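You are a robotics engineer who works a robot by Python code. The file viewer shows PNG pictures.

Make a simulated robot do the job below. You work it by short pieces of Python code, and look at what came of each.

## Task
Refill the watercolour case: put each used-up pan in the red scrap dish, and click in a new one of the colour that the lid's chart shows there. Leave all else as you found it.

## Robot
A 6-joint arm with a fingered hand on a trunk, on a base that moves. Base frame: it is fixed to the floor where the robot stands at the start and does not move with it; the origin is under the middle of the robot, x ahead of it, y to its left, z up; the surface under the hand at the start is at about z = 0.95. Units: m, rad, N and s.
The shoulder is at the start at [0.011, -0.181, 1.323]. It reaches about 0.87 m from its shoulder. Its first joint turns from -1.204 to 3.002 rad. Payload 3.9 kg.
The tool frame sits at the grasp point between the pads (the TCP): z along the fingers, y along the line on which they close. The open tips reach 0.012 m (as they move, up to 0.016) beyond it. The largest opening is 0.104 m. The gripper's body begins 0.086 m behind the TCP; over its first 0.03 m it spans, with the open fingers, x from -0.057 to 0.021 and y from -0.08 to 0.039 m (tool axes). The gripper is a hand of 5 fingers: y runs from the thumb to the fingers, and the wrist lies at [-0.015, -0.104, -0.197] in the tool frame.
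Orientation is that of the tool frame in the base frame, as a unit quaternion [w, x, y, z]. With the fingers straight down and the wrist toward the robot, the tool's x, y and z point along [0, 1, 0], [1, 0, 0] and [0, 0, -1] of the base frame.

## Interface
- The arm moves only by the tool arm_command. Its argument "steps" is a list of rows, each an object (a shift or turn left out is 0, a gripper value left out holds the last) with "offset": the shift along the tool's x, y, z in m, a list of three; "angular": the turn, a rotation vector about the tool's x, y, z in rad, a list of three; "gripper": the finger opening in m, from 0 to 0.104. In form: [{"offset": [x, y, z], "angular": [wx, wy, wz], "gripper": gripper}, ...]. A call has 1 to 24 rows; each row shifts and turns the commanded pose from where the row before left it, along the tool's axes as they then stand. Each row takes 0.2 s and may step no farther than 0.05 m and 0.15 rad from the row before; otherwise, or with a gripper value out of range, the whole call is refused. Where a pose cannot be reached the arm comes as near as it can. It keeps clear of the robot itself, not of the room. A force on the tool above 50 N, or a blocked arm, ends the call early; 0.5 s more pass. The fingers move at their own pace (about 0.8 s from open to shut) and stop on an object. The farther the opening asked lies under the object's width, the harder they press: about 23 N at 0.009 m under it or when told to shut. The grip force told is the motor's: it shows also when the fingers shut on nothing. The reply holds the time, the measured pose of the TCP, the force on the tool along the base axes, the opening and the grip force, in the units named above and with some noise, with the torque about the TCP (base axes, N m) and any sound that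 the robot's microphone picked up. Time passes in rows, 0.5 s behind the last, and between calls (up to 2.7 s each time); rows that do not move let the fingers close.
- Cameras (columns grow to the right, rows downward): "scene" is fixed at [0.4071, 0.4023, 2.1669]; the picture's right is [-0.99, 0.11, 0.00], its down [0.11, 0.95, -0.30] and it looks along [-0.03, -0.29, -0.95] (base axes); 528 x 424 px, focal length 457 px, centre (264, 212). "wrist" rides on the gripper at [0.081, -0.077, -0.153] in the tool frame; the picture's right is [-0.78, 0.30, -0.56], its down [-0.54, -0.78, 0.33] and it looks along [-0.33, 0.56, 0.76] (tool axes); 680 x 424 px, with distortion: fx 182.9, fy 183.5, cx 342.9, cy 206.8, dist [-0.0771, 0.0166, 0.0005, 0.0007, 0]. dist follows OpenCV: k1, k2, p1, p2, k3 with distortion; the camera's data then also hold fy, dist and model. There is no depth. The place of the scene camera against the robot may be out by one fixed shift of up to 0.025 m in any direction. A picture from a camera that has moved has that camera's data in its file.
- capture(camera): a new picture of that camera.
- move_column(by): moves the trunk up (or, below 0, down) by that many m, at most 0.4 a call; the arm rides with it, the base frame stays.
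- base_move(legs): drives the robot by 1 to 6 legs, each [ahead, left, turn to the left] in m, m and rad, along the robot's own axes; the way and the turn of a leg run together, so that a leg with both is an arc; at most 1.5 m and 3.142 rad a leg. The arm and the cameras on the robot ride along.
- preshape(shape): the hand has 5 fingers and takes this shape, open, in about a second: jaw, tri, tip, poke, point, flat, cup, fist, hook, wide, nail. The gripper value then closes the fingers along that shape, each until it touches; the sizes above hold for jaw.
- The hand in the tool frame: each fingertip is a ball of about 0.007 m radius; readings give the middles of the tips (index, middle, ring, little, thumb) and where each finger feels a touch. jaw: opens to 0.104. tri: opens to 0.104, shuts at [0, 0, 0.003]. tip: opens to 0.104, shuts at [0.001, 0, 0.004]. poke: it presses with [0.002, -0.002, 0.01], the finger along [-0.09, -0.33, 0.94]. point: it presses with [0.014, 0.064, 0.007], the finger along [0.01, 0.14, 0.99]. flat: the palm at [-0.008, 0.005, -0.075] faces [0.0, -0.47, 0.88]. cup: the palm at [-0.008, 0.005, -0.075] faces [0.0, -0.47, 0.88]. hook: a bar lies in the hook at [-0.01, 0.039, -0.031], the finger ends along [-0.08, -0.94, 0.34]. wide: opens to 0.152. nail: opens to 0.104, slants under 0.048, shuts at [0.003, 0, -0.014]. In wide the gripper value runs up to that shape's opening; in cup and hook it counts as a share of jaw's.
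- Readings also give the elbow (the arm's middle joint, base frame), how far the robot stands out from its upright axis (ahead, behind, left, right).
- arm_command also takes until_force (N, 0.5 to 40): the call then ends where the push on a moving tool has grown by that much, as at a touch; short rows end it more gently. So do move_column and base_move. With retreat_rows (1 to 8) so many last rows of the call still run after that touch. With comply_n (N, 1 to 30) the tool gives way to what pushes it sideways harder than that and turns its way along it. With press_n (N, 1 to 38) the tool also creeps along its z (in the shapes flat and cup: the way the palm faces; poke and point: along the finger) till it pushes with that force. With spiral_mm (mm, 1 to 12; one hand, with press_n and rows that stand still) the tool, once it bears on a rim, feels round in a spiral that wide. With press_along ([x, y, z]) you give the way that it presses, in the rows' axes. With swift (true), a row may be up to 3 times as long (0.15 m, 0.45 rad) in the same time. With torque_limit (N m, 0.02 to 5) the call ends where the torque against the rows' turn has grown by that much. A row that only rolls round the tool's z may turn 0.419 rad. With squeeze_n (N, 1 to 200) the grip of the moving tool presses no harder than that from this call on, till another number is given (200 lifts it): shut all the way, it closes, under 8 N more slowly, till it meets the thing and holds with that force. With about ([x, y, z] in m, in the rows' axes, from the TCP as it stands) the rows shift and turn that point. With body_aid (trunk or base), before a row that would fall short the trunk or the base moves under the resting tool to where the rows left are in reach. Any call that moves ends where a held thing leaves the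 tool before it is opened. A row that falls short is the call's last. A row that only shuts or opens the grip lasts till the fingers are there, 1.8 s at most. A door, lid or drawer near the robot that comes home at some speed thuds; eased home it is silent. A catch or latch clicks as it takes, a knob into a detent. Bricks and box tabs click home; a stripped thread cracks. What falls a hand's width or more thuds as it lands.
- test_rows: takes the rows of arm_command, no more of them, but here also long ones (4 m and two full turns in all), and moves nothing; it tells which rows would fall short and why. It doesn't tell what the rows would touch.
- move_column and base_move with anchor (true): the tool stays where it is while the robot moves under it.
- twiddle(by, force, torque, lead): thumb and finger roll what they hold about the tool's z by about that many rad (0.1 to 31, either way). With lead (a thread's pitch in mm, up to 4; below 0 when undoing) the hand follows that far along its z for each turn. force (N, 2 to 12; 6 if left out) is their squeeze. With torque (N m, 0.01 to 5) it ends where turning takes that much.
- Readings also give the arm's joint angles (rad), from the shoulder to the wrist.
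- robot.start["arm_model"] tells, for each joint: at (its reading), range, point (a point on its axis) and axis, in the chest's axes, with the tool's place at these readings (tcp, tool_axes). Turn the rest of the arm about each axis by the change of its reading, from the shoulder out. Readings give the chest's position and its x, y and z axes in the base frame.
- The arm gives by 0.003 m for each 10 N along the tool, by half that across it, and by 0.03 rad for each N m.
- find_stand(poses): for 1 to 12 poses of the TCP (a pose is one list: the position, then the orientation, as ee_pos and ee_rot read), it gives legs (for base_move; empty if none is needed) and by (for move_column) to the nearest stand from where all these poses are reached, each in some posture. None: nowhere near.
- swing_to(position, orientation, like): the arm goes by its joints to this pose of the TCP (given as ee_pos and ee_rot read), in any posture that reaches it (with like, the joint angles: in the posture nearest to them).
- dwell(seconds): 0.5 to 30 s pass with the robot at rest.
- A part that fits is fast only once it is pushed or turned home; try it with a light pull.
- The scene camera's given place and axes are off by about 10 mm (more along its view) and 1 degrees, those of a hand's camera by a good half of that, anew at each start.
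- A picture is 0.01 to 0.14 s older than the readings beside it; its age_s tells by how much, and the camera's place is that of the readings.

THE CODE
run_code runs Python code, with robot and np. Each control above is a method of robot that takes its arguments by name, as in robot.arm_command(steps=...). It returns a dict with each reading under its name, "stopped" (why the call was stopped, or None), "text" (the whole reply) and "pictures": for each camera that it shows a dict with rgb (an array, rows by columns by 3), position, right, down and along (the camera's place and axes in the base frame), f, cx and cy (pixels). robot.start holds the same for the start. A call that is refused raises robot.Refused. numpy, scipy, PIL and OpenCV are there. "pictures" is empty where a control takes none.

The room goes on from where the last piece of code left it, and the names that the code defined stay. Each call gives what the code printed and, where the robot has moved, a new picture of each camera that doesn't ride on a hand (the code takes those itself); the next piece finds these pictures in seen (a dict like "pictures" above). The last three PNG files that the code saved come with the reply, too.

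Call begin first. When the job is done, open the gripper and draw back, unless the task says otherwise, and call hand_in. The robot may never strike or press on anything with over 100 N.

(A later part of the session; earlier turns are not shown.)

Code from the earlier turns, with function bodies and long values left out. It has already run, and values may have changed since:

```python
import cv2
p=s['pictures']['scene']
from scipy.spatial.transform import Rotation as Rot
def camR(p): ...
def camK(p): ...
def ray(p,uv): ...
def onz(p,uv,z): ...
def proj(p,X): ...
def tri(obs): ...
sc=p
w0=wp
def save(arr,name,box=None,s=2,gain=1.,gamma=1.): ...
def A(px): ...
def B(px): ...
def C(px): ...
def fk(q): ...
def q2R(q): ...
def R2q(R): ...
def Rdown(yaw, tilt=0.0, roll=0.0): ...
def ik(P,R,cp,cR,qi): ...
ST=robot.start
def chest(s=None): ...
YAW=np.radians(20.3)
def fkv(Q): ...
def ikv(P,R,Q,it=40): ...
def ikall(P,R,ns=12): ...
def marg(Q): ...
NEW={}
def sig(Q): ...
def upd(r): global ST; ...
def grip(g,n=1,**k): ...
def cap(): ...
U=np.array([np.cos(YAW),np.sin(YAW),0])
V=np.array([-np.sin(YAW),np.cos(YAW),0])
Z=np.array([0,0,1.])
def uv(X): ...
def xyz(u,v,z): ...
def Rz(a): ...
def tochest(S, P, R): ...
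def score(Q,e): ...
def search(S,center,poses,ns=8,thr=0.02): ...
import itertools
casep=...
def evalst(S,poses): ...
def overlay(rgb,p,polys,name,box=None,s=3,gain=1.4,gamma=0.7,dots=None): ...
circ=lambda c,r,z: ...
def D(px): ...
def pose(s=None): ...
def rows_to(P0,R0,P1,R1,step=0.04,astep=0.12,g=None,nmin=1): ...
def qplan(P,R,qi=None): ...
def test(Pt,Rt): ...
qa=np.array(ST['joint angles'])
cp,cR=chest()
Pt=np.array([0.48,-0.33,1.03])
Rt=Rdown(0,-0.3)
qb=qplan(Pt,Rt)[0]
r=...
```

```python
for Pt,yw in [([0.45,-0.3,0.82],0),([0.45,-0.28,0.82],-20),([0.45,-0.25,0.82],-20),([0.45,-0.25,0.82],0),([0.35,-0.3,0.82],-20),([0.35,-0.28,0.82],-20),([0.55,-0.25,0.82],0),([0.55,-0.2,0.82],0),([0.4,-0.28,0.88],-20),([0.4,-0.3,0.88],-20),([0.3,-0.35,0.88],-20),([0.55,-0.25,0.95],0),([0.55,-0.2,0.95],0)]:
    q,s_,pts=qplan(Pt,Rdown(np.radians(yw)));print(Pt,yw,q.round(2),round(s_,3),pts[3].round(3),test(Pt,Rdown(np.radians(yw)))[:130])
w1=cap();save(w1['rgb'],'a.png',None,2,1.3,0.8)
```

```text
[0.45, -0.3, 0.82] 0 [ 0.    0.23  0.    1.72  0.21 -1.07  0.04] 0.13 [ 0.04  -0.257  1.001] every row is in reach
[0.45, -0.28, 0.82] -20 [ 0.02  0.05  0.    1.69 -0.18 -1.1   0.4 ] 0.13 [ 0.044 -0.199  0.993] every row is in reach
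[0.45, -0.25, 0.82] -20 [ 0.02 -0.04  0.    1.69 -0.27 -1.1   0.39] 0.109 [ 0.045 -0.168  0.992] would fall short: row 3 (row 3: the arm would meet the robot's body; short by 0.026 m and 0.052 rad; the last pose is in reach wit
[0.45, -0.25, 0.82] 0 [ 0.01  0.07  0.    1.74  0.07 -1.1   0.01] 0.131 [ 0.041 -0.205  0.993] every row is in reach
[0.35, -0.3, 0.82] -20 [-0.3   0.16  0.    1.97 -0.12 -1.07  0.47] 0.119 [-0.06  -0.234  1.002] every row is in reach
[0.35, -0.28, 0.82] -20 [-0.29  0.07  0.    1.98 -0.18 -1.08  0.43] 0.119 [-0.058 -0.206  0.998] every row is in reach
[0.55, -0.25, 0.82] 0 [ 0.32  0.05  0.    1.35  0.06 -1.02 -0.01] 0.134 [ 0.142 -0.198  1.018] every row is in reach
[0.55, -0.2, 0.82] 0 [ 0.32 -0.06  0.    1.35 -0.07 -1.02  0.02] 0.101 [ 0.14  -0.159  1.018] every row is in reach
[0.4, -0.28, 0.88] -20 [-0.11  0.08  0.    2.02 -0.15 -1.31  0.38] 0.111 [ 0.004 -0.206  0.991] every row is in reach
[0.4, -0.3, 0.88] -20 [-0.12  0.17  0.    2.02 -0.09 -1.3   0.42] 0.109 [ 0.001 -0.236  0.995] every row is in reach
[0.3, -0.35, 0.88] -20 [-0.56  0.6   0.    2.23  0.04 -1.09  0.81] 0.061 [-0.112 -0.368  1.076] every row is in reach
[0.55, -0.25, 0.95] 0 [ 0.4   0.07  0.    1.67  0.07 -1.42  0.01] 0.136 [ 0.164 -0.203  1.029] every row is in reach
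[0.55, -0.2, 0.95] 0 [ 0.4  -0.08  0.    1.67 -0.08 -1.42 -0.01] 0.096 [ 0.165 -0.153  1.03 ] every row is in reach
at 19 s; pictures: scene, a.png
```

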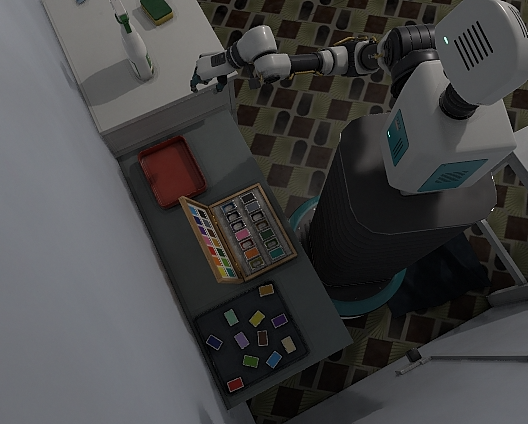

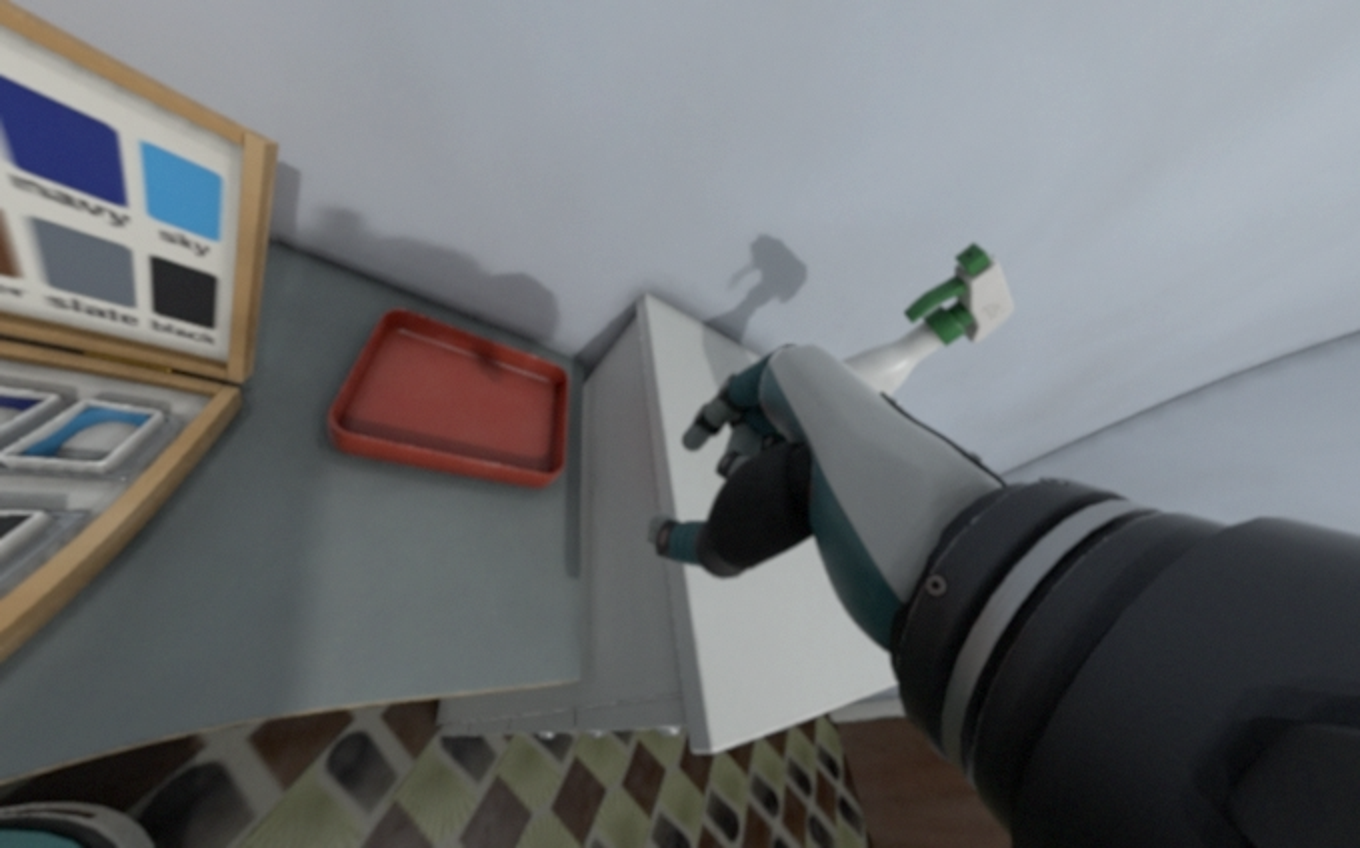

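```python
def score(Q,e):
    s_,d_=sig(Q);return np.where(e<1e-3,np.minimum(np.minimum(marg(Q)*0.3,s_),(Q[:,1]+0.02)*0.6),-1),np.sign(d_)
newp2=[(np.array([X[0],X[1],z]),Rdown(np.radians(a))) for k,(X,a) in NEW.items() for z in (0.79,0.86)]
dishp=[(xyz(0.52,-0.37,z),Rdown(YAW)) for z in (0.80,0.88)]
for ub in (0,-0.03,-0.06,-0.09):
  for vb in (0.0,0.04,0.08,0.12):
    SG=np.array(list(itertools.product([ub],[vb],np.radians(np.arange(0,91,5)),[0.0,-0.04,-0.08])))
    o,QQ=evalst(SG,casep+dishp+newp2)
    s=''
    for nm,sl in (('case',slice(0,8)),('c+dish',slice(0,10)),('new',slice(10,26))):
        m=o[:,sl].min(1);j=m.argmax();s+=' | %s h=%d dz=%.2f m=%.3f'%(nm,round(np.degrees(SG[j,2])),SG[j,3],m[j])
    print(ub,vb,s)
```

```text
0 0.0  | case h=35 dz=0.00 m=-0.148 | c+dish h=0 dz=0.00 m=-1.000 | new h=70 dz=0.00 m=0.045
0 0.04  | case h=30 dz=0.00 m=-0.090 | c+dish h=20 dz=0.00 m=-0.192 | new h=65 dz=0.00 m=0.050
0 0.08  | case h=25 dz=0.00 m=-0.020 | c+dish h=20 dz=0.00 m=-0.078 | new h=60 dz=0.00 m=0.052
0 0.12  | case h=20 dz=0.00 m=0.020 | c+dish h=20 dz=0.00 m=0.006 | new h=55 dz=0.00 m=0.055
-0.03 0.0  | case h=35 dz=0.00 m=-0.083 | c+dish h=25 dz=0.00 m=-0.188 | new h=70 dz=0.00 m=0.064
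-0.03 0.04  | case h=30 dz=0.00 m=-0.033 | c+dish h=20 dz=0.00 m=-0.145 | new h=65 dz=0.00 m=0.071
-0.03 0.08  | case h=25 dz=0.00 m=0.017 | c+dish h=20 dz=0.00 m=-0.045 | new h=60 dz=0.00 m=0.071
-0.03 0.12  | case h=20 dz=0.00 m=0.042 | c+dish h=20 dz=0.00 m=0.039 | new h=55 dz=0.00 m=0.069
-0.06 0.0  | case h=35 dz=0.00 m=-0.025 | c+dish h=25 dz=0.00 m=-0.138 | new h=60 dz=-0.08 m=0.059
-0.06 0.04  | case h=30 dz=0.00 m=0.016 | c+dish h=25 dz=0.00 m=-0.045 | new h=60 dz=-0.04 m=0.059
-0.06 0.08  | case h=25 dz=0.00 m=0.041 | c+dish h=25 dz=0.00 m=0.029 | new h=55 dz=-0.04 m=0.063
-0.06 0.12  | case h=20 dz=0.00 m=0.059 | c+dish h=20 dz=0.00 m=0.048 | new h=50 dz=-0.04 m=0.059
-0.09 0.0  | case h=35 dz=0.00 m=0.024 | c+dish h=30 dz=0.00 m=-0.036 | new h=65 dz=-0.08 m=0.037
-0.09 0.04  | case h=30 dz=0.00 m=0.049 | c+dish h=30 dz=0.00 m=0.020 | new h=60 dz=-0.08 m=0.036
-0.09 0.08  | case h=25 dz=0.00 m=0.062 | c+dish h=25 dz=0.00 m=0.050 | new h=50 dz=-0.08 m=0.042
-0.09 0.12  | case h=20 dz=0.00 m=0.073 | c+dish h=20 dz=-0.04 m=0.047 | new h=45 dz=-0.08 m=0.046
at 19 s; pictures: none, as the robot has not moved
```

```python
for n,a,b in [('lid top',A((95,168)),(265,140)),('hinge',A((305,255)),(243,388)),('sky',A((180,275)),(182,190)),('pan b0',A((470,258)),(88,432)),('table back',C((233,315)),(580,358)),('table front',C((460,225)),(580,680))]:
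    X,e=tri([(sc,a),(w1,np.array(b)/2-.25)]);print(n,X,uv(X),np.round(e,4))
for n,a,b in [('dish',(437,411),(548,486)),('dish',(149,328),(330,420)),('dish',(252,208),(395,310)),('dish',(478,278),(570,372)),('counter',(433,727),(705,753)),('counter',(560,190),(645,293))]:
    X,e=tri([(w0,np.array(a)/2-.25),(w1,np.array(b)/2-.25)]);print(n,X,uv(X),np.round(e,4))
```

```text
lid top [ 0.5858 -0.0361  0.9772] [ 0.5369 -0.2371  0.9772] [0.002 0.002]
hinge [ 0.5329 -0.0564  0.8015] [ 0.4802 -0.2377  0.8015] [0.0014 0.0014]
sky [ 0.565  -0.0107  0.9273] [ 0.5261 -0.2061  0.9273] [0.0026 0.0026]
pan b0 [ 0.467  -0.0444  0.812 ] [ 0.4226 -0.2037  0.812 ] [0.0025 0.0025]
table back [ 0.8216 -0.2643  0.7839] [ 0.6789 -0.5329  0.7839] [0.0018 0.0018]
table front [ 0.4408 -0.4247  0.7344] [ 0.2661 -0.5513  0.7344] [0.0059 0.0059]
dish [ 0.5894 -0.3065  0.7947] [ 0.4465 -0.492   0.7947] [0.0017 0.0017]
dish [ 0.5275 -0.1246  0.8269] [ 0.4515 -0.2999  0.8269] [0.0003 0.0003]
dish [ 0.652  -0.0859  0.8368] [ 0.5817 -0.3068  0.8368] [0.0011 0.0011]
dish [ 0.7279 -0.2583  0.8328] [ 0.5931 -0.4948  0.8328] [0.0028 0.0028]
counter [ 0.3868 -0.4345  0.9353] [ 0.2121 -0.5417  0.9353] [0.0018 0.0018]
counter [ 0.8098 -0.2817  0.9402] [ 0.6617 -0.5451  0.9402] [0.0015 0.0015]
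at 19 s; pictures: none, as the robot has not moved
```

```python
def brief(r=None):
    r=r or ST
    P,R=pose(r)
    print('uvz',uv(P).round(4),'yaw',round(np.degrees(np.arctan2(R[1,1],R[0,1])-YAW),2),'z',uv(R[:,2]).round(3),'F',r.get('mean force',r['contact_force']),'w',r['grip_width'],'ff',r['finger_force'],'stop',r['stopped'],
      [l for l in r['text'].split('\n') if any(k in l for k in('sound','hear','touch','short','click','feel'))])
def goto(Pt,Rt=None,g=None,step=0.04,astep=0.12,check=True,**k):
    P,R=pose();Rt=R if Rt is None else Rt
    rw=rows_to(P,R,np.array(Pt,float),Rt,step,astep,g)
    if check:
        t=robot.test_rows(steps=rw[:24])['text']
        if not t.startswith('every row'): raise Exception(t)
    while rw:
        r=upd(robot.arm_command(steps=rw[:24],**k));rw=rw[24:]
        if r['stopped']: print('STOPPED',r['stopped']);break
    return r
def stand(ub,vb,h,first='move'):
    x,y,hd=ST['robot x, y, heading'];d=xyz(ub,vb,0)-[x,y,0];ht=YAW+np.radians(h)
    def loc(a): return [float(np.cos(a)*d[0]+np.sin(a)*d[1]),float(-np.sin(a)*d[0]+np.cos(a)*d[1]),0.]
    turn=[0.,0.,float(ht-hd)]
    legs=[loc(hd),turn] if first=='move' else [turn,loc(ht)]
    legs=[l for l in legs if np.hypot(l[0],l[1])>0.01 or abs(l[2])>0.02]
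    if not legs: return
    r=upd(robot.base_move(legs=legs));x,y,hd=r['robot x, y, heading']
    print('base',uv(np.array([x,y,0]))[:2],round(np.degrees(hd-YAW),1),r['stopped']);return r
goto([0.47,-0.33,1.06],Rdown(0,-0.3));brief()
r=stand(-0.08,0.10,23);print(r['text']);brief()
w2=cap();save(w2['rgb'],'a.png',None,2,1.3,0.8)
```

```text
uvz [ 0.3269 -0.4748  1.0586] yaw -20.3 z [ 0.278 -0.103 -0.955] F [-0.3, -0.4, -0.1] w 0.0412 ff 0.0 stop None []
base [-0.0783  0.1052] 23.4 None
t: 23.7
ee_pos: [0.4605, 0.154, 1.0598]
ee_rot: [0.058, 0.389, 0.909, 0.138]
contact_force: [-0.4, 0.0, -0.2]
torque: [0.01, -0.01, 0.01]
grip_width: 0.0412
finger_force: 0.1
shape: tip
fingertips: [[0.0, 0.0257, 0.0035], [-0.0084, -0.004, -0.0473], [-0.0254, -0.0072, -0.0547], [-0.0371, -0.0077, -0.0605], [0.0007, -0.0279, 0.0028]]
joint angles: [0.017, 0.688, 0.0, 2.246, 0.412, -1.225, 0.435]
elbow: [0.1942, -0.1876, 1.066]
trunk travel left (down, up): [-0.424, 0.033]
robot x, y, heading: [-0.1099, 0.0715, 0.763]
stands out: [0.511, 0.317, 0.293, 0.472]
chest position: [-0.1267, 0.0431, 1.3223]
chest axes: [[0.7233, 0.6905, -0.0036], [-0.6905, 0.7233, 0.0032], [0.0049, 0.0001, 1.0]]
uvz [ 0.4853 -0.0153  1.0598] yaw 23.35 z [ 0.271  0.119 -0.955] F [-0.4, 0.0, -0.2] w 0.0412 ff 0.1 stop None []
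at 24 s; pictures: scene, a.png
```

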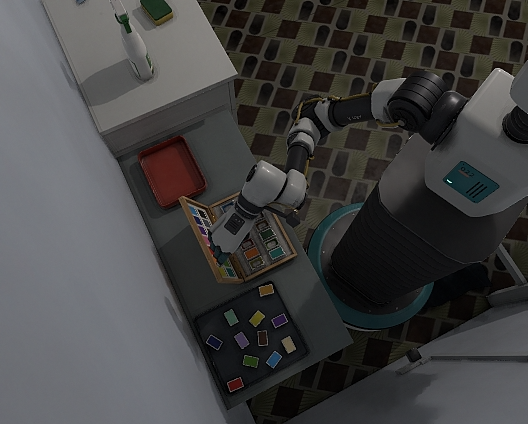

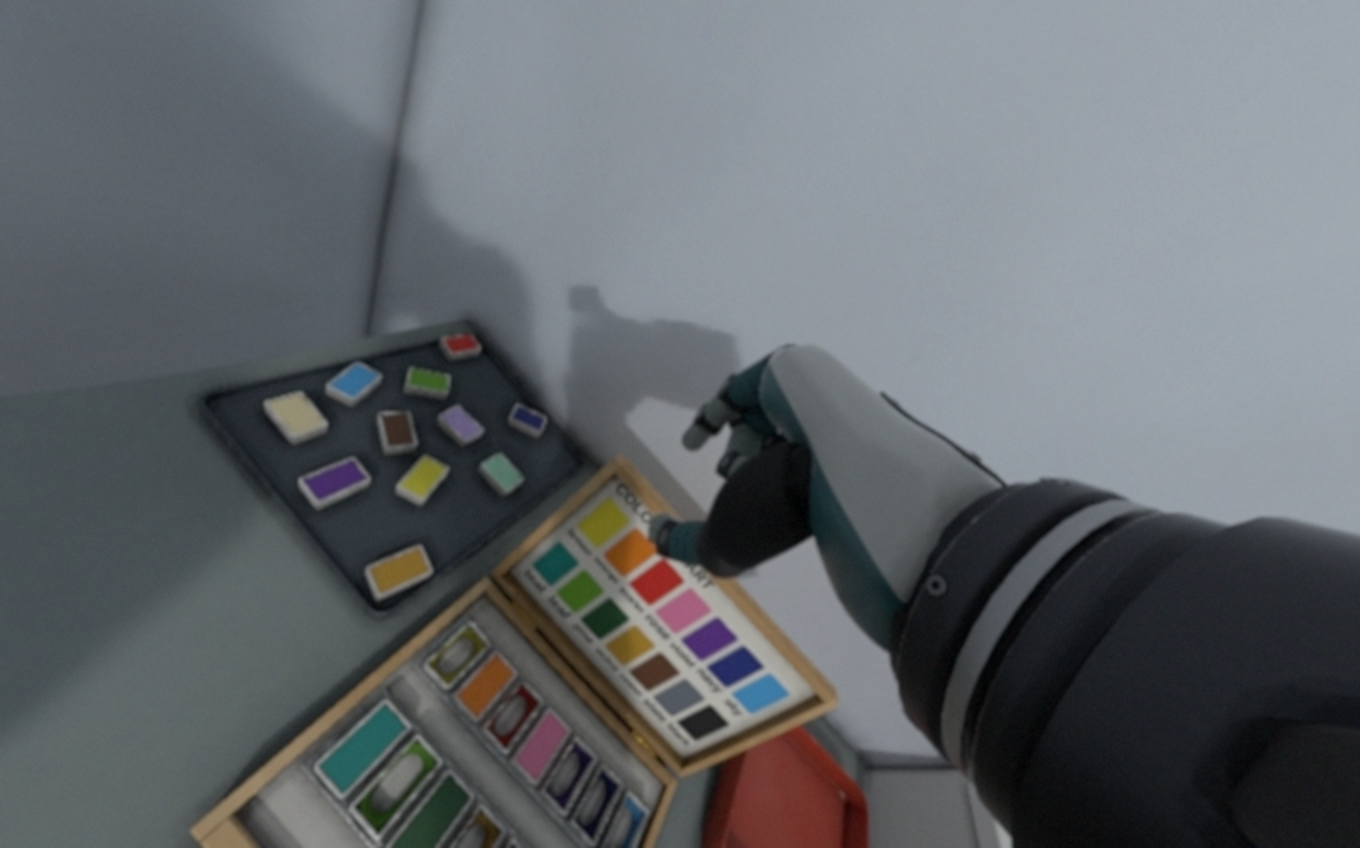

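```python
VIEWS=[]
def view(n=2,tag=''):
    r=upd(robot.dwell(seconds=0.5))
    ps=[cap() for i in range(n)]
    p=dict(ps[-1]);p['rgb']=np.mean([q['rgb'].astype(np.float32) for q in ps],0)
    for k in('position','right','down','along'): p[k]=np.mean([q[k] for q in ps],0)
    p['st']={k:v for k,v in ST.items() if k!='pictures'};p['tag']=tag
    VIEWS.append(p);return p
def RD(y=0,tilt=0,roll=0): return Rdown(YAW+np.radians(y),np.radians(tilt),np.radians(roll))
goto(xyz(0.40,-0.08,1.02),RD(10,-15));brief()
goto(xyz(0.38,-0.10,0.90),RD(0));brief();p=view()
save(p['rgb'],'a.png',None,2,1.3,0.8)
goto(xyz(0.36,-0.13,0.86),RD(0));brief();p=view()
save(p['rgb'],'b.png',(100,60,440,400),4,1.3,0.8)
goto(xyz(0.38,-0.22,0.86),RD(0));brief();p=view()
save(p['rgb'],'c.png',(60,60,400,400),4,1.3,0.8)
```

```text
Traceback (most recent call last):
  File "code20", line 11, in <module>
    goto(xyz(0.40,-0.08,1.02),RD(10,-15));brief()
    ~~~~^^^^^^^^^^^^^^^^^^^^^^^^^^^^^^^^^
  File "code19", line 12, in goto
    if not t.startswith('every row'): raise Exception(t)
                                      ^^^^^^^^^^^^^^^^^^
Exception: would fall short: row 2, 3 (row 2: the arm can't take that pose from this posture; short by 0.006 m and 0.017 rad; the last pose is in reach with the trunk moved by -0.4 m; with body_aid the robot looks for a place from which the rows are in reach)
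fingertips at the last pose, as now bent (base frame): [[0.425, 0.076, 1.023], [0.393, 0.047, 1.065], [0.397, 0.031, 1.072], [0.401, 0.019, 1.077], [0.38, 0.05, 1.01]]
at 24 s; pictures: scene
```

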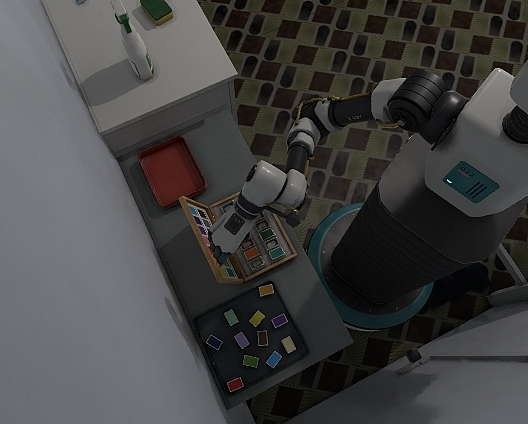

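```python
def chk(P,R):
    q,s_,pts=qplan(P,R);print(uv(np.array(P)).round(3),q.round(2),round(s_,3))
for a in [((0.44,-0.05,1.0),(10,-5)),((0.44,-0.06,0.98),(10,0)),((0.42,-0.08,0.94),(5,0)),((0.38,-0.1,0.9),(0,0)),((0.36,-0.13,0.86),(0,0)),((0.38,-0.22,0.86),(0,0)),((0.38,-0.33,0.88),(0,0)),((0.42,-0.3,0.88),(0,0)),((0.52,-0.37,0.86),(0,0)),((0.42,0,0.88),(0,0)),((0.356,-0.142,0.79),(0,0)),((0.356,-0.142,0.85),(0,0))]:
    chk(xyz(*a[0]),RD(*a[1]))
```

```text
[ 0.44 -0.05  1.  ] [-0.08  0.6   0.    2.24  0.27 -1.43  0.57] 0.057
[ 0.44 -0.06  0.98] [-0.06  0.62  0.    2.18  0.34 -1.45  0.55] 0.062
[ 0.42 -0.08  0.94] [-0.21  0.62  0.    2.17  0.24 -1.34  0.66] 0.065
[ 0.38 -0.1   0.9 ] [-0.39  0.6   0.    2.18  0.11 -1.22  0.79] 0.066
[ 0.36 -0.13  0.86] [-0.54  0.67  0.    2.1   0.07 -1.01  0.89] 0.071
[ 0.38 -0.22  0.86] [-0.98  1.35  0.    1.88 -0.13 -0.55  1.81] -1.0
[ 0.38 -0.33  0.88] [-1.01  1.42  0.    1.43 -0.62 -0.12  2.38] -1.0
[ 0.42 -0.3   0.88] [-0.97  1.45  0.    1.57 -0.15 -0.24  1.93] -1.0
[ 0.52 -0.37  0.86] [-0.13  1.04  0.    1.21  1.03 -0.63  0.14] 0.053
[ 0.42 -0.    0.88] [-0.05  0.09  0.    1.95 -0.18 -1.31  0.43] 0.065
[ 0.356 -0.142  0.79 ] [-0.49  0.51  0.    1.87  0.01 -0.83  0.78] 0.114
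[ 0.356 -0.142  0.85 ] [-0.58  0.7   0.    2.07  0.06 -0.95  0.94] 0.07
at 24 s; pictures: none, as the robot has not moved
```

```python
goto(xyz(0.44,-0.05,1.0),RD(10,-5));brief()
goto(xyz(0.42,-0.07,0.94),RD(5));brief();p=view()
save(p['rgb'],'a.png',None,2,1.3,0.8)
goto(xyz(0.38,-0.10,0.87),RD(0));brief();p=view()
save(p['rgb'],'b.png',(100,80,440,420),4,1.3,0.8)
goto(xyz(0.40,-0.18,0.85),RD(-5));brief();p=view()
save(p['rgb'],'c.png',(60,60,400,400),4,1.3,0.8)
```

```text
uvz [ 0.4399 -0.0503  1.0006] yaw 10.05 z [ 0.085  0.016 -0.996] F [0.5, 0.2, -0.5] w 0.0412 ff 0.0 stop None []
uvz [ 0.42   -0.0707  0.9389] yaw 4.86 z [-0.001  0.002 -1.   ] F [0.0, 0.5, 0.8] w 0.0412 ff 0.1 stop None []
uvz [ 0.3783 -0.1003  0.8722] yaw 0.06 z [ 0.002  0.001 -1.   ] F [0.4, 0.6, 0.2] w 0.0412 ff 0.0 stop None []
uvz [ 0.4002 -0.1805  0.8497] yaw -5.03 z [-0.004 -0.    -1.   ] F [-0.2, 0.8, -0.3] w 0.0412 ff 0.1 stop None []
at 30 s; pictures: scene, a.png, b.png, c.png
```

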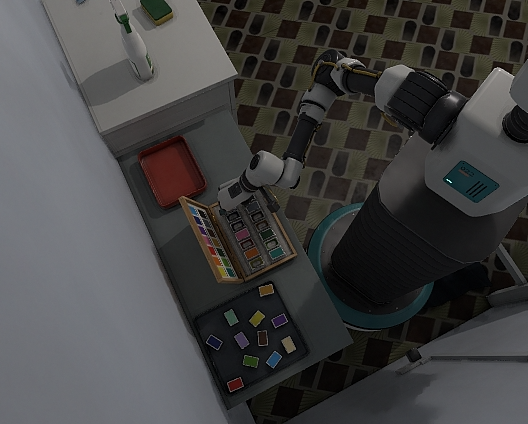

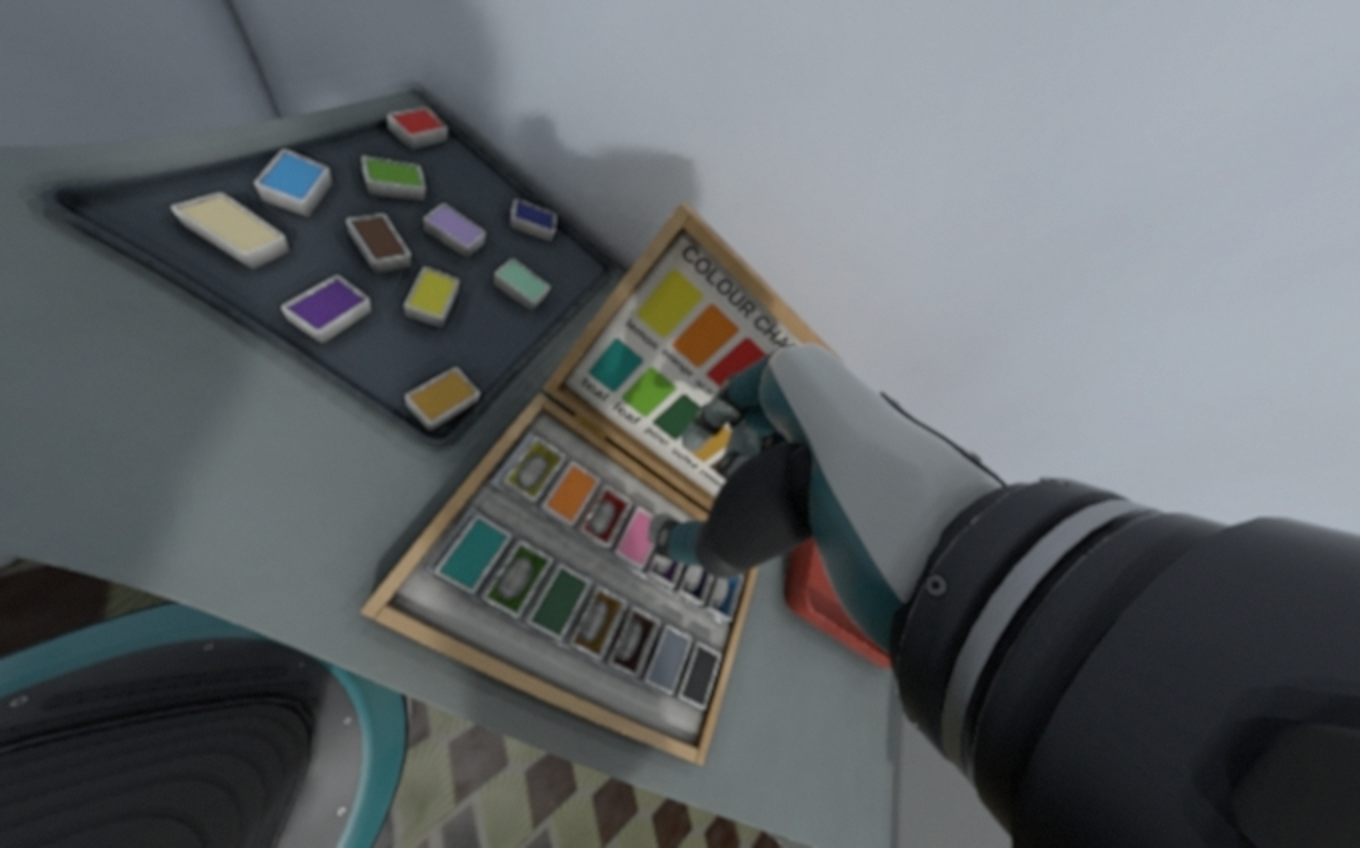

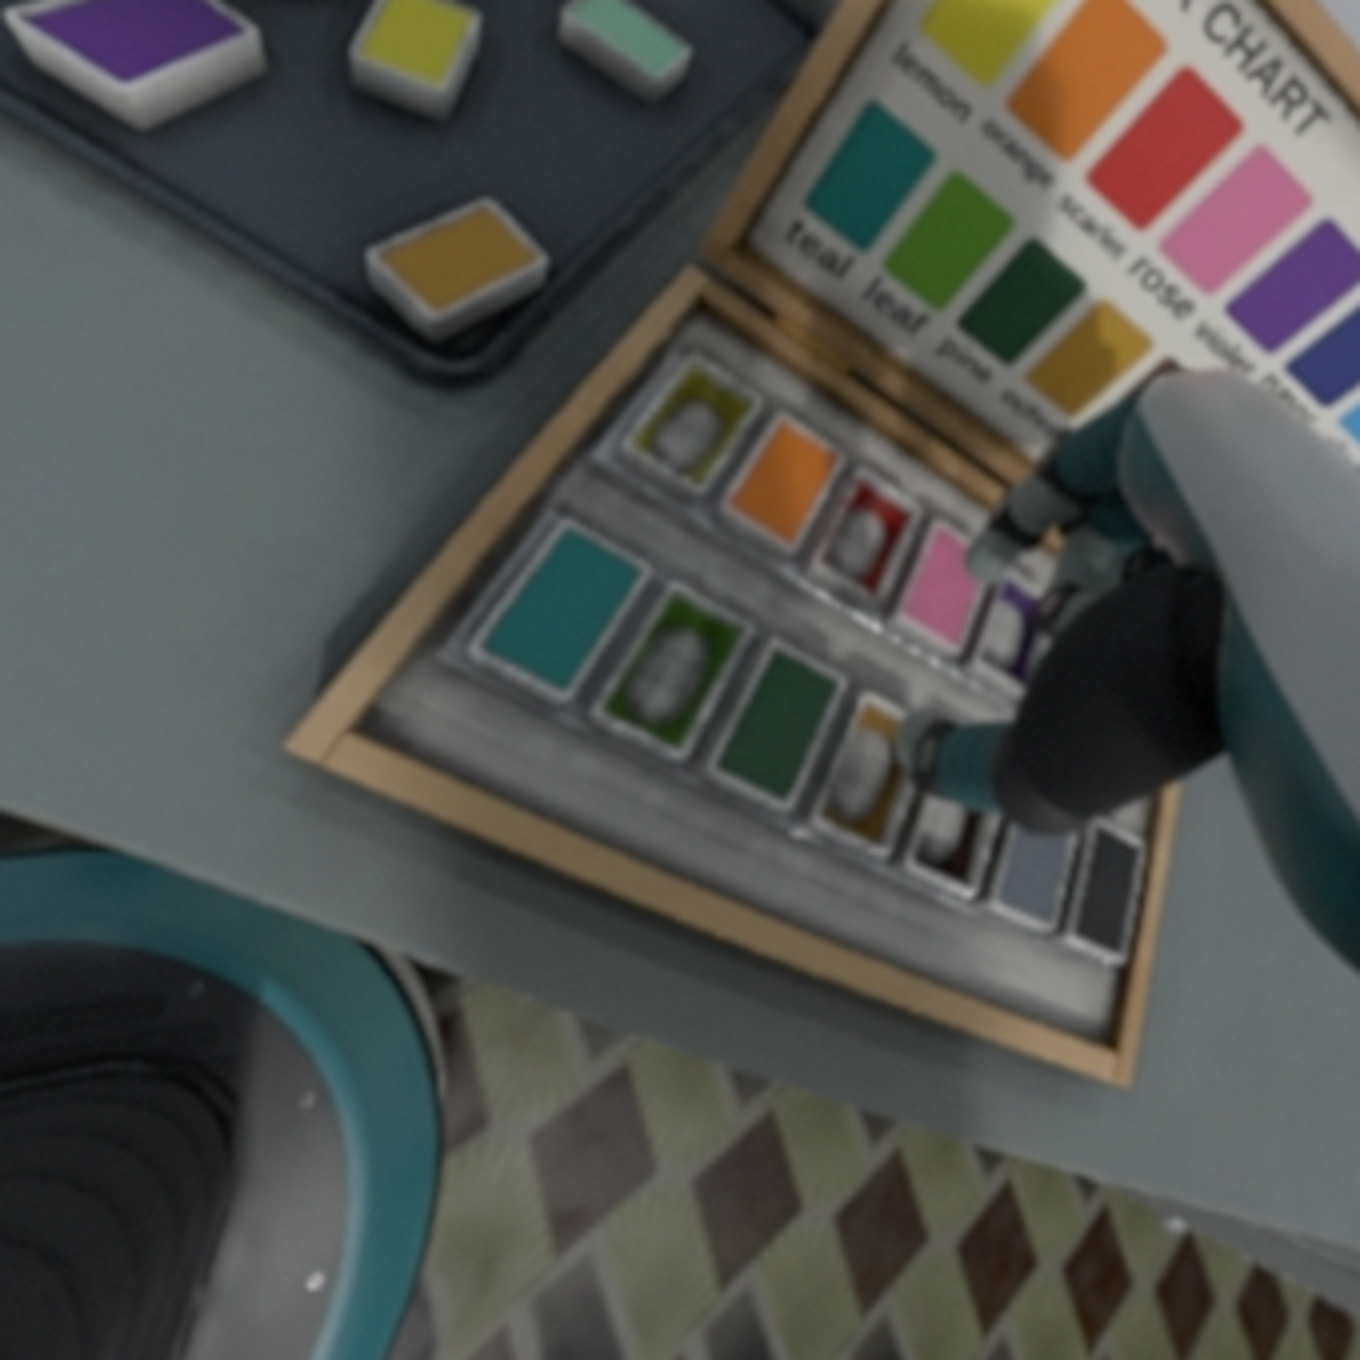

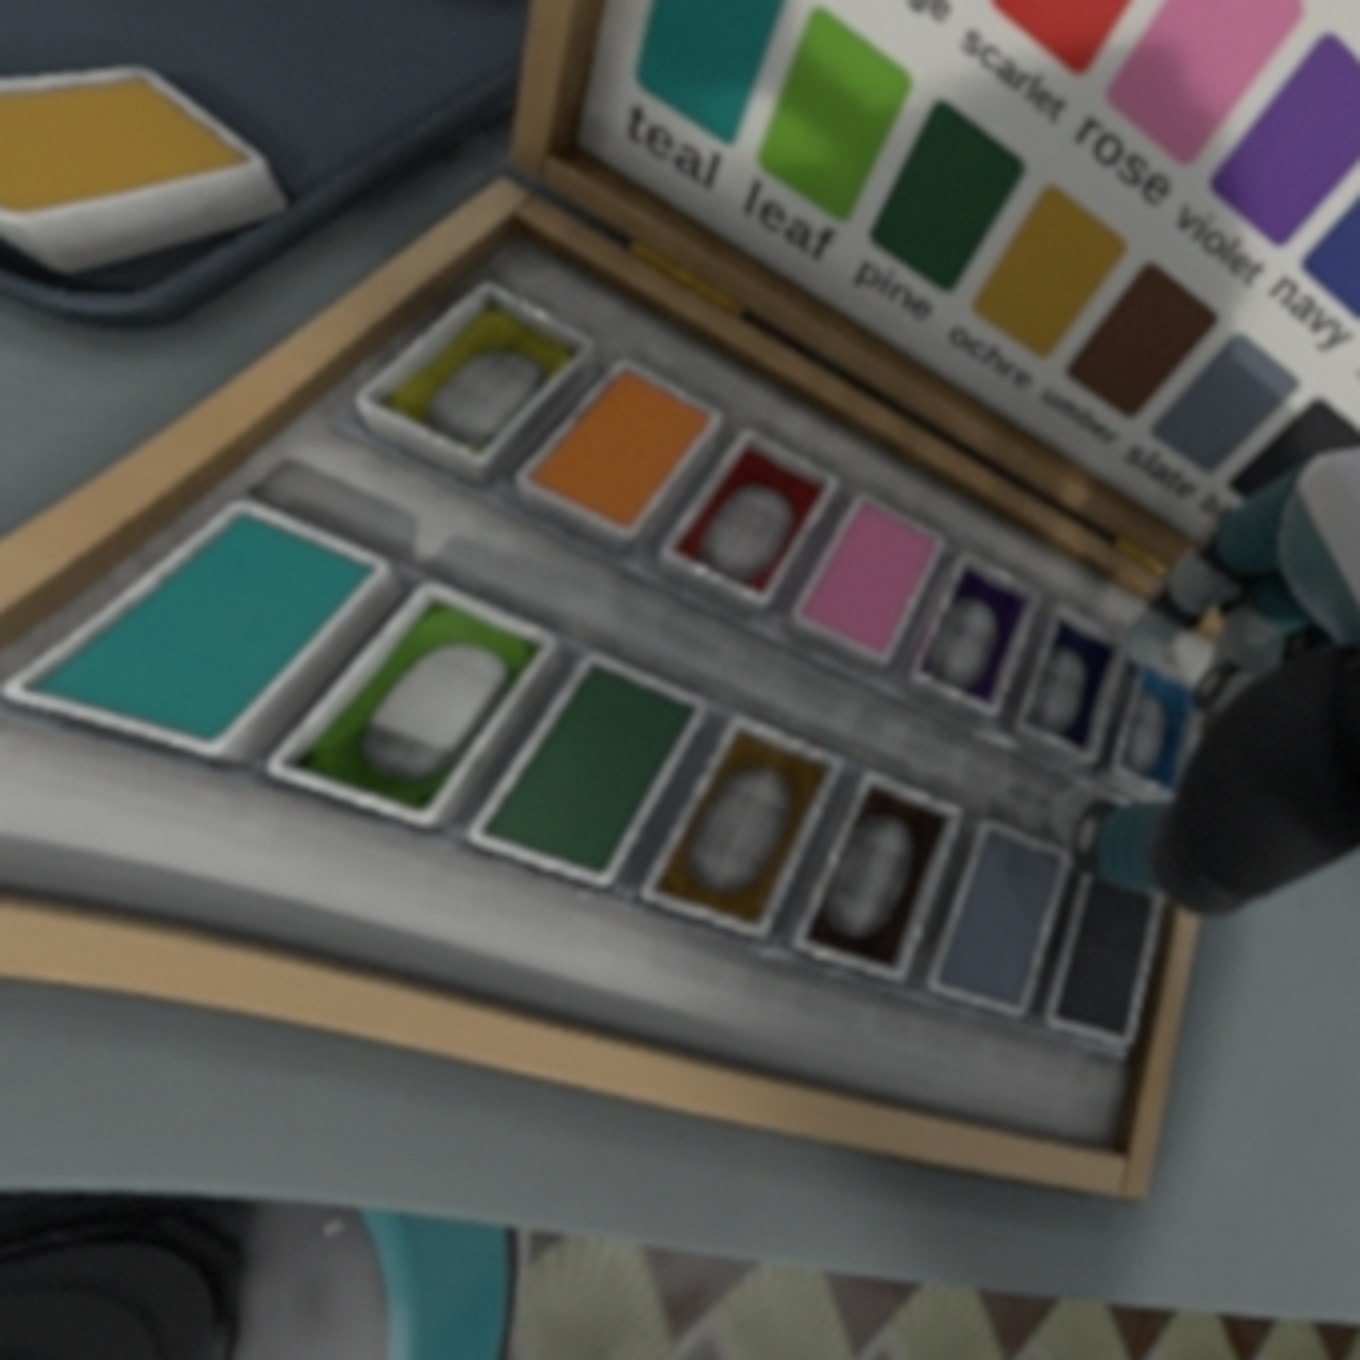

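```python
cand=[((0.40,-0.20,0.86),(-25,0,0)),((0.40,-0.20,0.87),(-40,0,0)),((0.39,-0.14,0.87),(-20,0,20)),((0.39,-0.12,0.87),(0,0,20)),((0.39,-0.12,0.87),(0,0,-15)),((0.40,-0.10,0.86),(0,-20,0)),((0.38,-0.10,0.86),(0,15,0)),((0.40,-0.06,0.86),(25,0,0)),((0.40,-0.03,0.86),(40,0,0)),((0.40,-0.03,0.85),(10,0,0)),((0.36,-0.06,0.84),(0,0,0))]
for a in cand: chk(xyz(*a[0]),RD(*a[1]))
ps=[cap() for i in range(6)]
print(np.std([p['position'] for p in ps],0),np.std([p['along'] for p in ps],0))
```

```text
[ 0.4  -0.2   0.86] [-0.45  0.76  0.    1.95  0.05 -1.16  1.29] 0.073
[ 0.4  -0.2   0.87] [-0.34  0.66  0.    1.95 -0.02 -1.4   1.4 ] 0.079
[ 0.39 -0.14  0.87] [-0.63  0.85  0.    2.02  0.05 -0.77  1.58] 0.056
[ 0.39 -0.12  0.87] [-0.64  0.96  0.    1.99  0.34 -0.56  1.19] 0.048
[ 0.39 -0.12  0.87] [-0.27  0.36  0.    2.02 -0.2  -1.29  0.51] 0.101
[ 0.4  -0.1   0.86] [-0.48  0.4   0.    1.93 -0.43 -0.66  0.99] 0.078
[ 0.38 -0.1   0.86] [-0.21  0.55  0.    2.01  0.32 -1.42  0.63] 0.085
[ 0.4  -0.06  0.86] [-0.28  0.53  0.    2.02  0.38 -1.05  0.23] 0.095
[ 0.4  -0.03  0.86] [-0.21  0.51  0.    2.01  0.56 -1.1  -0.09] 0.098
[ 0.4  -0.03  0.85] [-0.19  0.25  0.    1.98  0.03 -1.16  0.36] 0.113
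[ 0.36 -0.06  0.84] [-0.34  0.25  0.    2.04 -0.1  -1.13  0.58] 0.107
[0. 0. 0.] [0. 0. 0.]
at 30 s; pictures: none, as the robot has not moved
```

```python
cand[3]=((0.39,-0.10,0.87),(0,0,17))
for a in cand:
    goto(xyz(*a[0]),RD(*a[1]));p=view();brief()
    P,R=pose();print('   cam in tool',R.T@(p['position']-P),R.T@p['along'])
sheet=np.vstack([np.hstack([VIEWS[i*3+j+2]['rgb'][:,:480] for j in range(3)]) for i in range(4)])
save(sheet,'a.png',None,1,1.3,0.8)
```

```text
uvz [ 0.4004 -0.1992  0.8591] yaw -24.92 z [ 0.004 -0.    -1.   ] F [0.21, -0.09, 0.17] w 0.0412 ff 0.1 stop None []
   cam in tool [ 0.0801 -0.0759 -0.1519] [-0.3328  0.5557  0.7618]
uvz [ 0.4002 -0.2006  0.8694] yaw -40.09 z [-0.006  0.    -1.   ] F [0.55, 0.11, 0.1] w 0.0412 ff 0.1 stop None []
   cam in tool [ 0.0794 -0.077  -0.1543] [-0.333   0.5553  0.7621]
uvz [ 0.3905 -0.14    0.87  ] yaw -20.12 z [ 0.122  0.317 -0.94 ] F [-0.11, -0.05, -0.16] w 0.0412 ff 0.0 stop None []
   cam in tool [ 0.0811 -0.0766 -0.1536] [-0.3352  0.5555  0.761 ]
uvz [ 0.3896 -0.0982  0.8699] yaw 0.27 z [ 0.001  0.295 -0.955] F [0.44, 0.03, 0.2] w 0.0412 ff 0.0 stop None []
   cam in tool [ 0.0799 -0.076  -0.154 ] [-0.3326  0.5553  0.7621]
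uvz [ 0.3913 -0.1213  0.8716] yaw -0.37 z [-0.005 -0.257 -0.966] F [-0.13, 0.55, 0.27] w 0.0412 ff 0.1 stop None []
   cam in tool [ 0.0815 -0.077  -0.1526] [-0.3321  0.555   0.7626]
uvz [ 0.3994 -0.1006  0.8599] yaw 0.16 z [ 0.34  -0.003 -0.94 ] F [0.3, 0.28, -0.39] w 0.041 ff 0.1 stop None []
   cam in tool [ 0.0815 -0.0772 -0.1514] [-0.3326  0.5584  0.76  ]
uvz [ 0.3808 -0.0994  0.8597] yaw 0.16 z [-0.255  0.001 -0.967] F [0.44, 0.16, -0.03] w 0.041 ff 0.0 stop None []
   cam in tool [ 0.0799 -0.0773 -0.1523] [-0.3357  0.5548  0.7611]
uvz [ 0.3999 -0.0607  0.8592] yaw 24.52 z [-0.004  0.004 -1.   ] F [-0.04, 0.34, -0.31] w 0.041 ff 0.1 stop None []
   cam in tool [ 0.0804 -0.0769 -0.1537] [-0.3333  0.554   0.7628]
uvz [ 0.3998 -0.0286  0.86  ] yaw 40.27 z [ 0.001  0.002 -1.   ] F [0.17, -0.13, 0.13] w 0.041 ff 0.1 stop None []
   cam in tool [ 0.0808 -0.0773 -0.1532] [-0.3365  0.5547  0.7609]
uvz [ 0.3996 -0.0311  0.8498] yaw 9.86 z [ 0.005 -0.003 -1.   ] F [0.19, 0.16, 0.35] w 0.041 ff 0.1 stop None []
   cam in tool [ 0.0812 -0.0777 -0.1521] [-0.3343  0.557   0.7604]
uvz [ 0.3605 -0.0595  0.8422] yaw 0.32 z [-0.007 -0.005 -1.   ] F [-0.14, 0.04, 0.97] w 0.0409 ff 0.0 stop None ['touch: [-, -, -, -, [-0.0004, -0.0308, 0.0121]]']
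   cam in tool [ 0.0796 -0.079  -0.1522] [-0.3337  0.5575  0.7602]
at 50 s; pictures: scene, a.png
```

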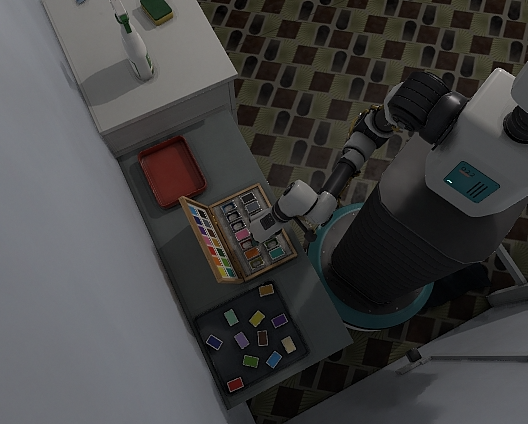

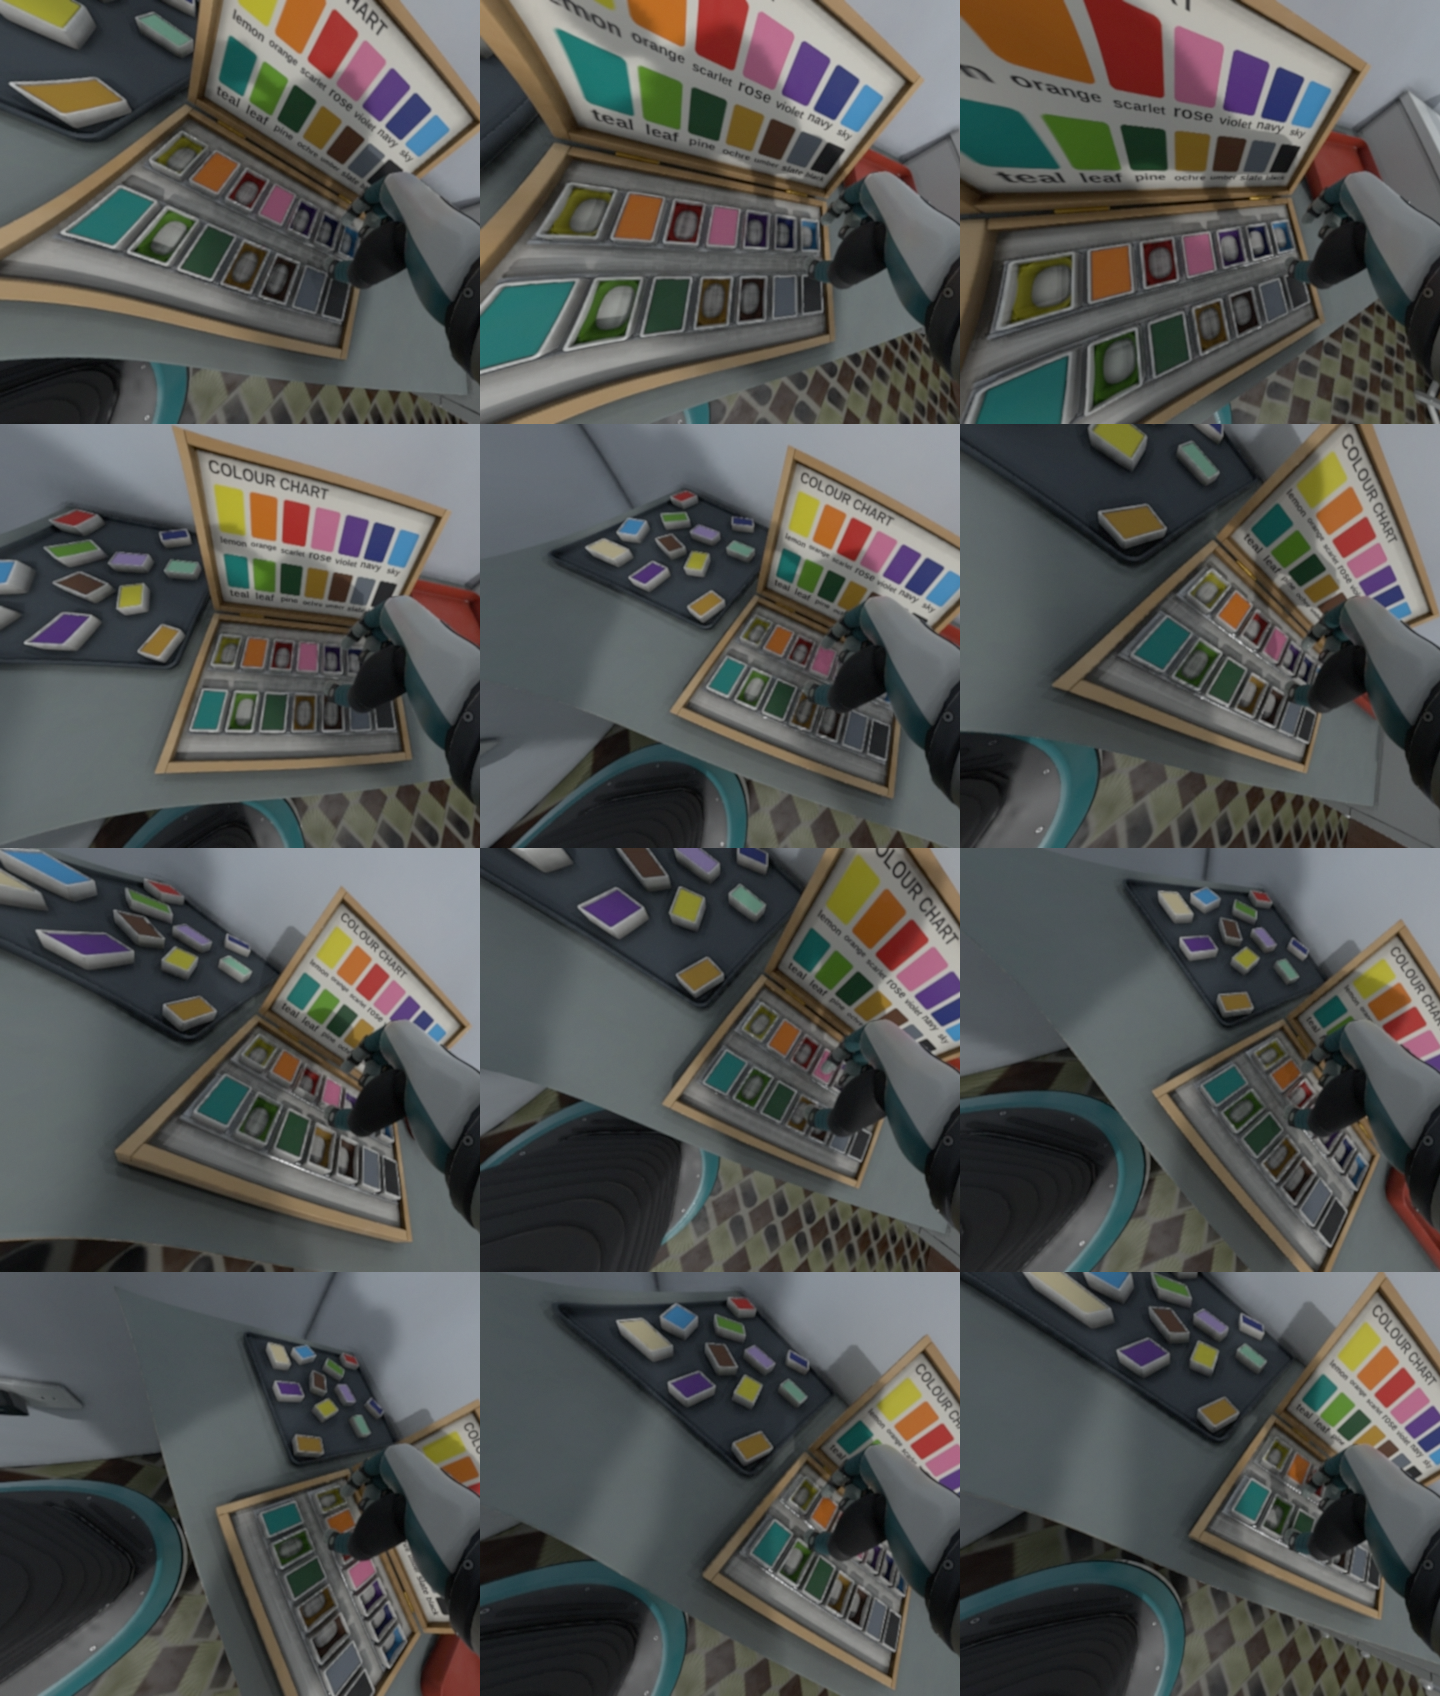

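```python
P,R=pose();goto(P+[0,0,0.04],RD(0));p=view();brief()
# nominal mount from noisy readings
Ms=[];ts=[]
for p in VIEWS:
    P,R=pose(p['st']);Ms.append(R.T@camR(p));ts.append(R.T@(p['position']-P))
MR=Rot.from_matrix(np.array(Ms)).mean().as_matrix();Mt=np.mean(ts,0);print(MR,Mt,np.std(ts,0))
def rect(p,z,u0,u1,v0,v1,res=0.0005):
    us=np.arange(u1,u0,-res);vs=np.arange(v1,v0,-res)
    UU,VV=np.meshgrid(us,vs,indexing='ij')
    X=UU.reshape(-1,1)*U+VV.reshape(-1,1)*V+z*Z
    q=projf(p,X).reshape(UU.shape+(2,)).astype(np.float32)
    return cv2.remap(p['rgb'].astype(np.float32),q[...,0],q[...,1],cv2.INTER_CUBIC)
def projf(p,X):
    c=(np.atleast_2d(X)-p['position'])@camR(p);zz=np.maximum(c[:,2],1e-3);x=c[:,0]/zz;y=c[:,1]/zz
    k1,k2,p1,p2,k3=p.get('dist',np.zeros(5));r2=x*x+y*y;d=1+k1*r2+k2*r2*r2
    return np.c_[p['f']*(x*d+2*p1*x*y+p2*(r2+2*x*x))+p['cx'],p.get('fy',p['f'])*(y*d+p1*(r2+2*y*y)+2*p2*x*y)+p['cy']]
sheet=np.vstack([np.hstack([rect(VIEWS[i*3+j],0.83,0.29,0.49,-0.24,0.06,0.0006) for j in range(3)]) for i in range(5)])
save(sheet,'a.png',None,1,1.3,0.8)
```

```text
uvz [ 0.3598 -0.0599  0.8807] yaw -0.19 z [-0.001  0.004 -1.   ] F [-0.19, -0.45, -0.08] w 0.0409 ff 0.1 stop None []
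[[-0.7759 -0.535  -0.3342]
 [ 0.2963 -0.7769  0.5555]
 [-0.5569  0.332   0.7614]] [ 0.0808 -0.0771 -0.1529] [0.0009 0.0007 0.0008]
at 52 s; pictures: scene, a.png
```

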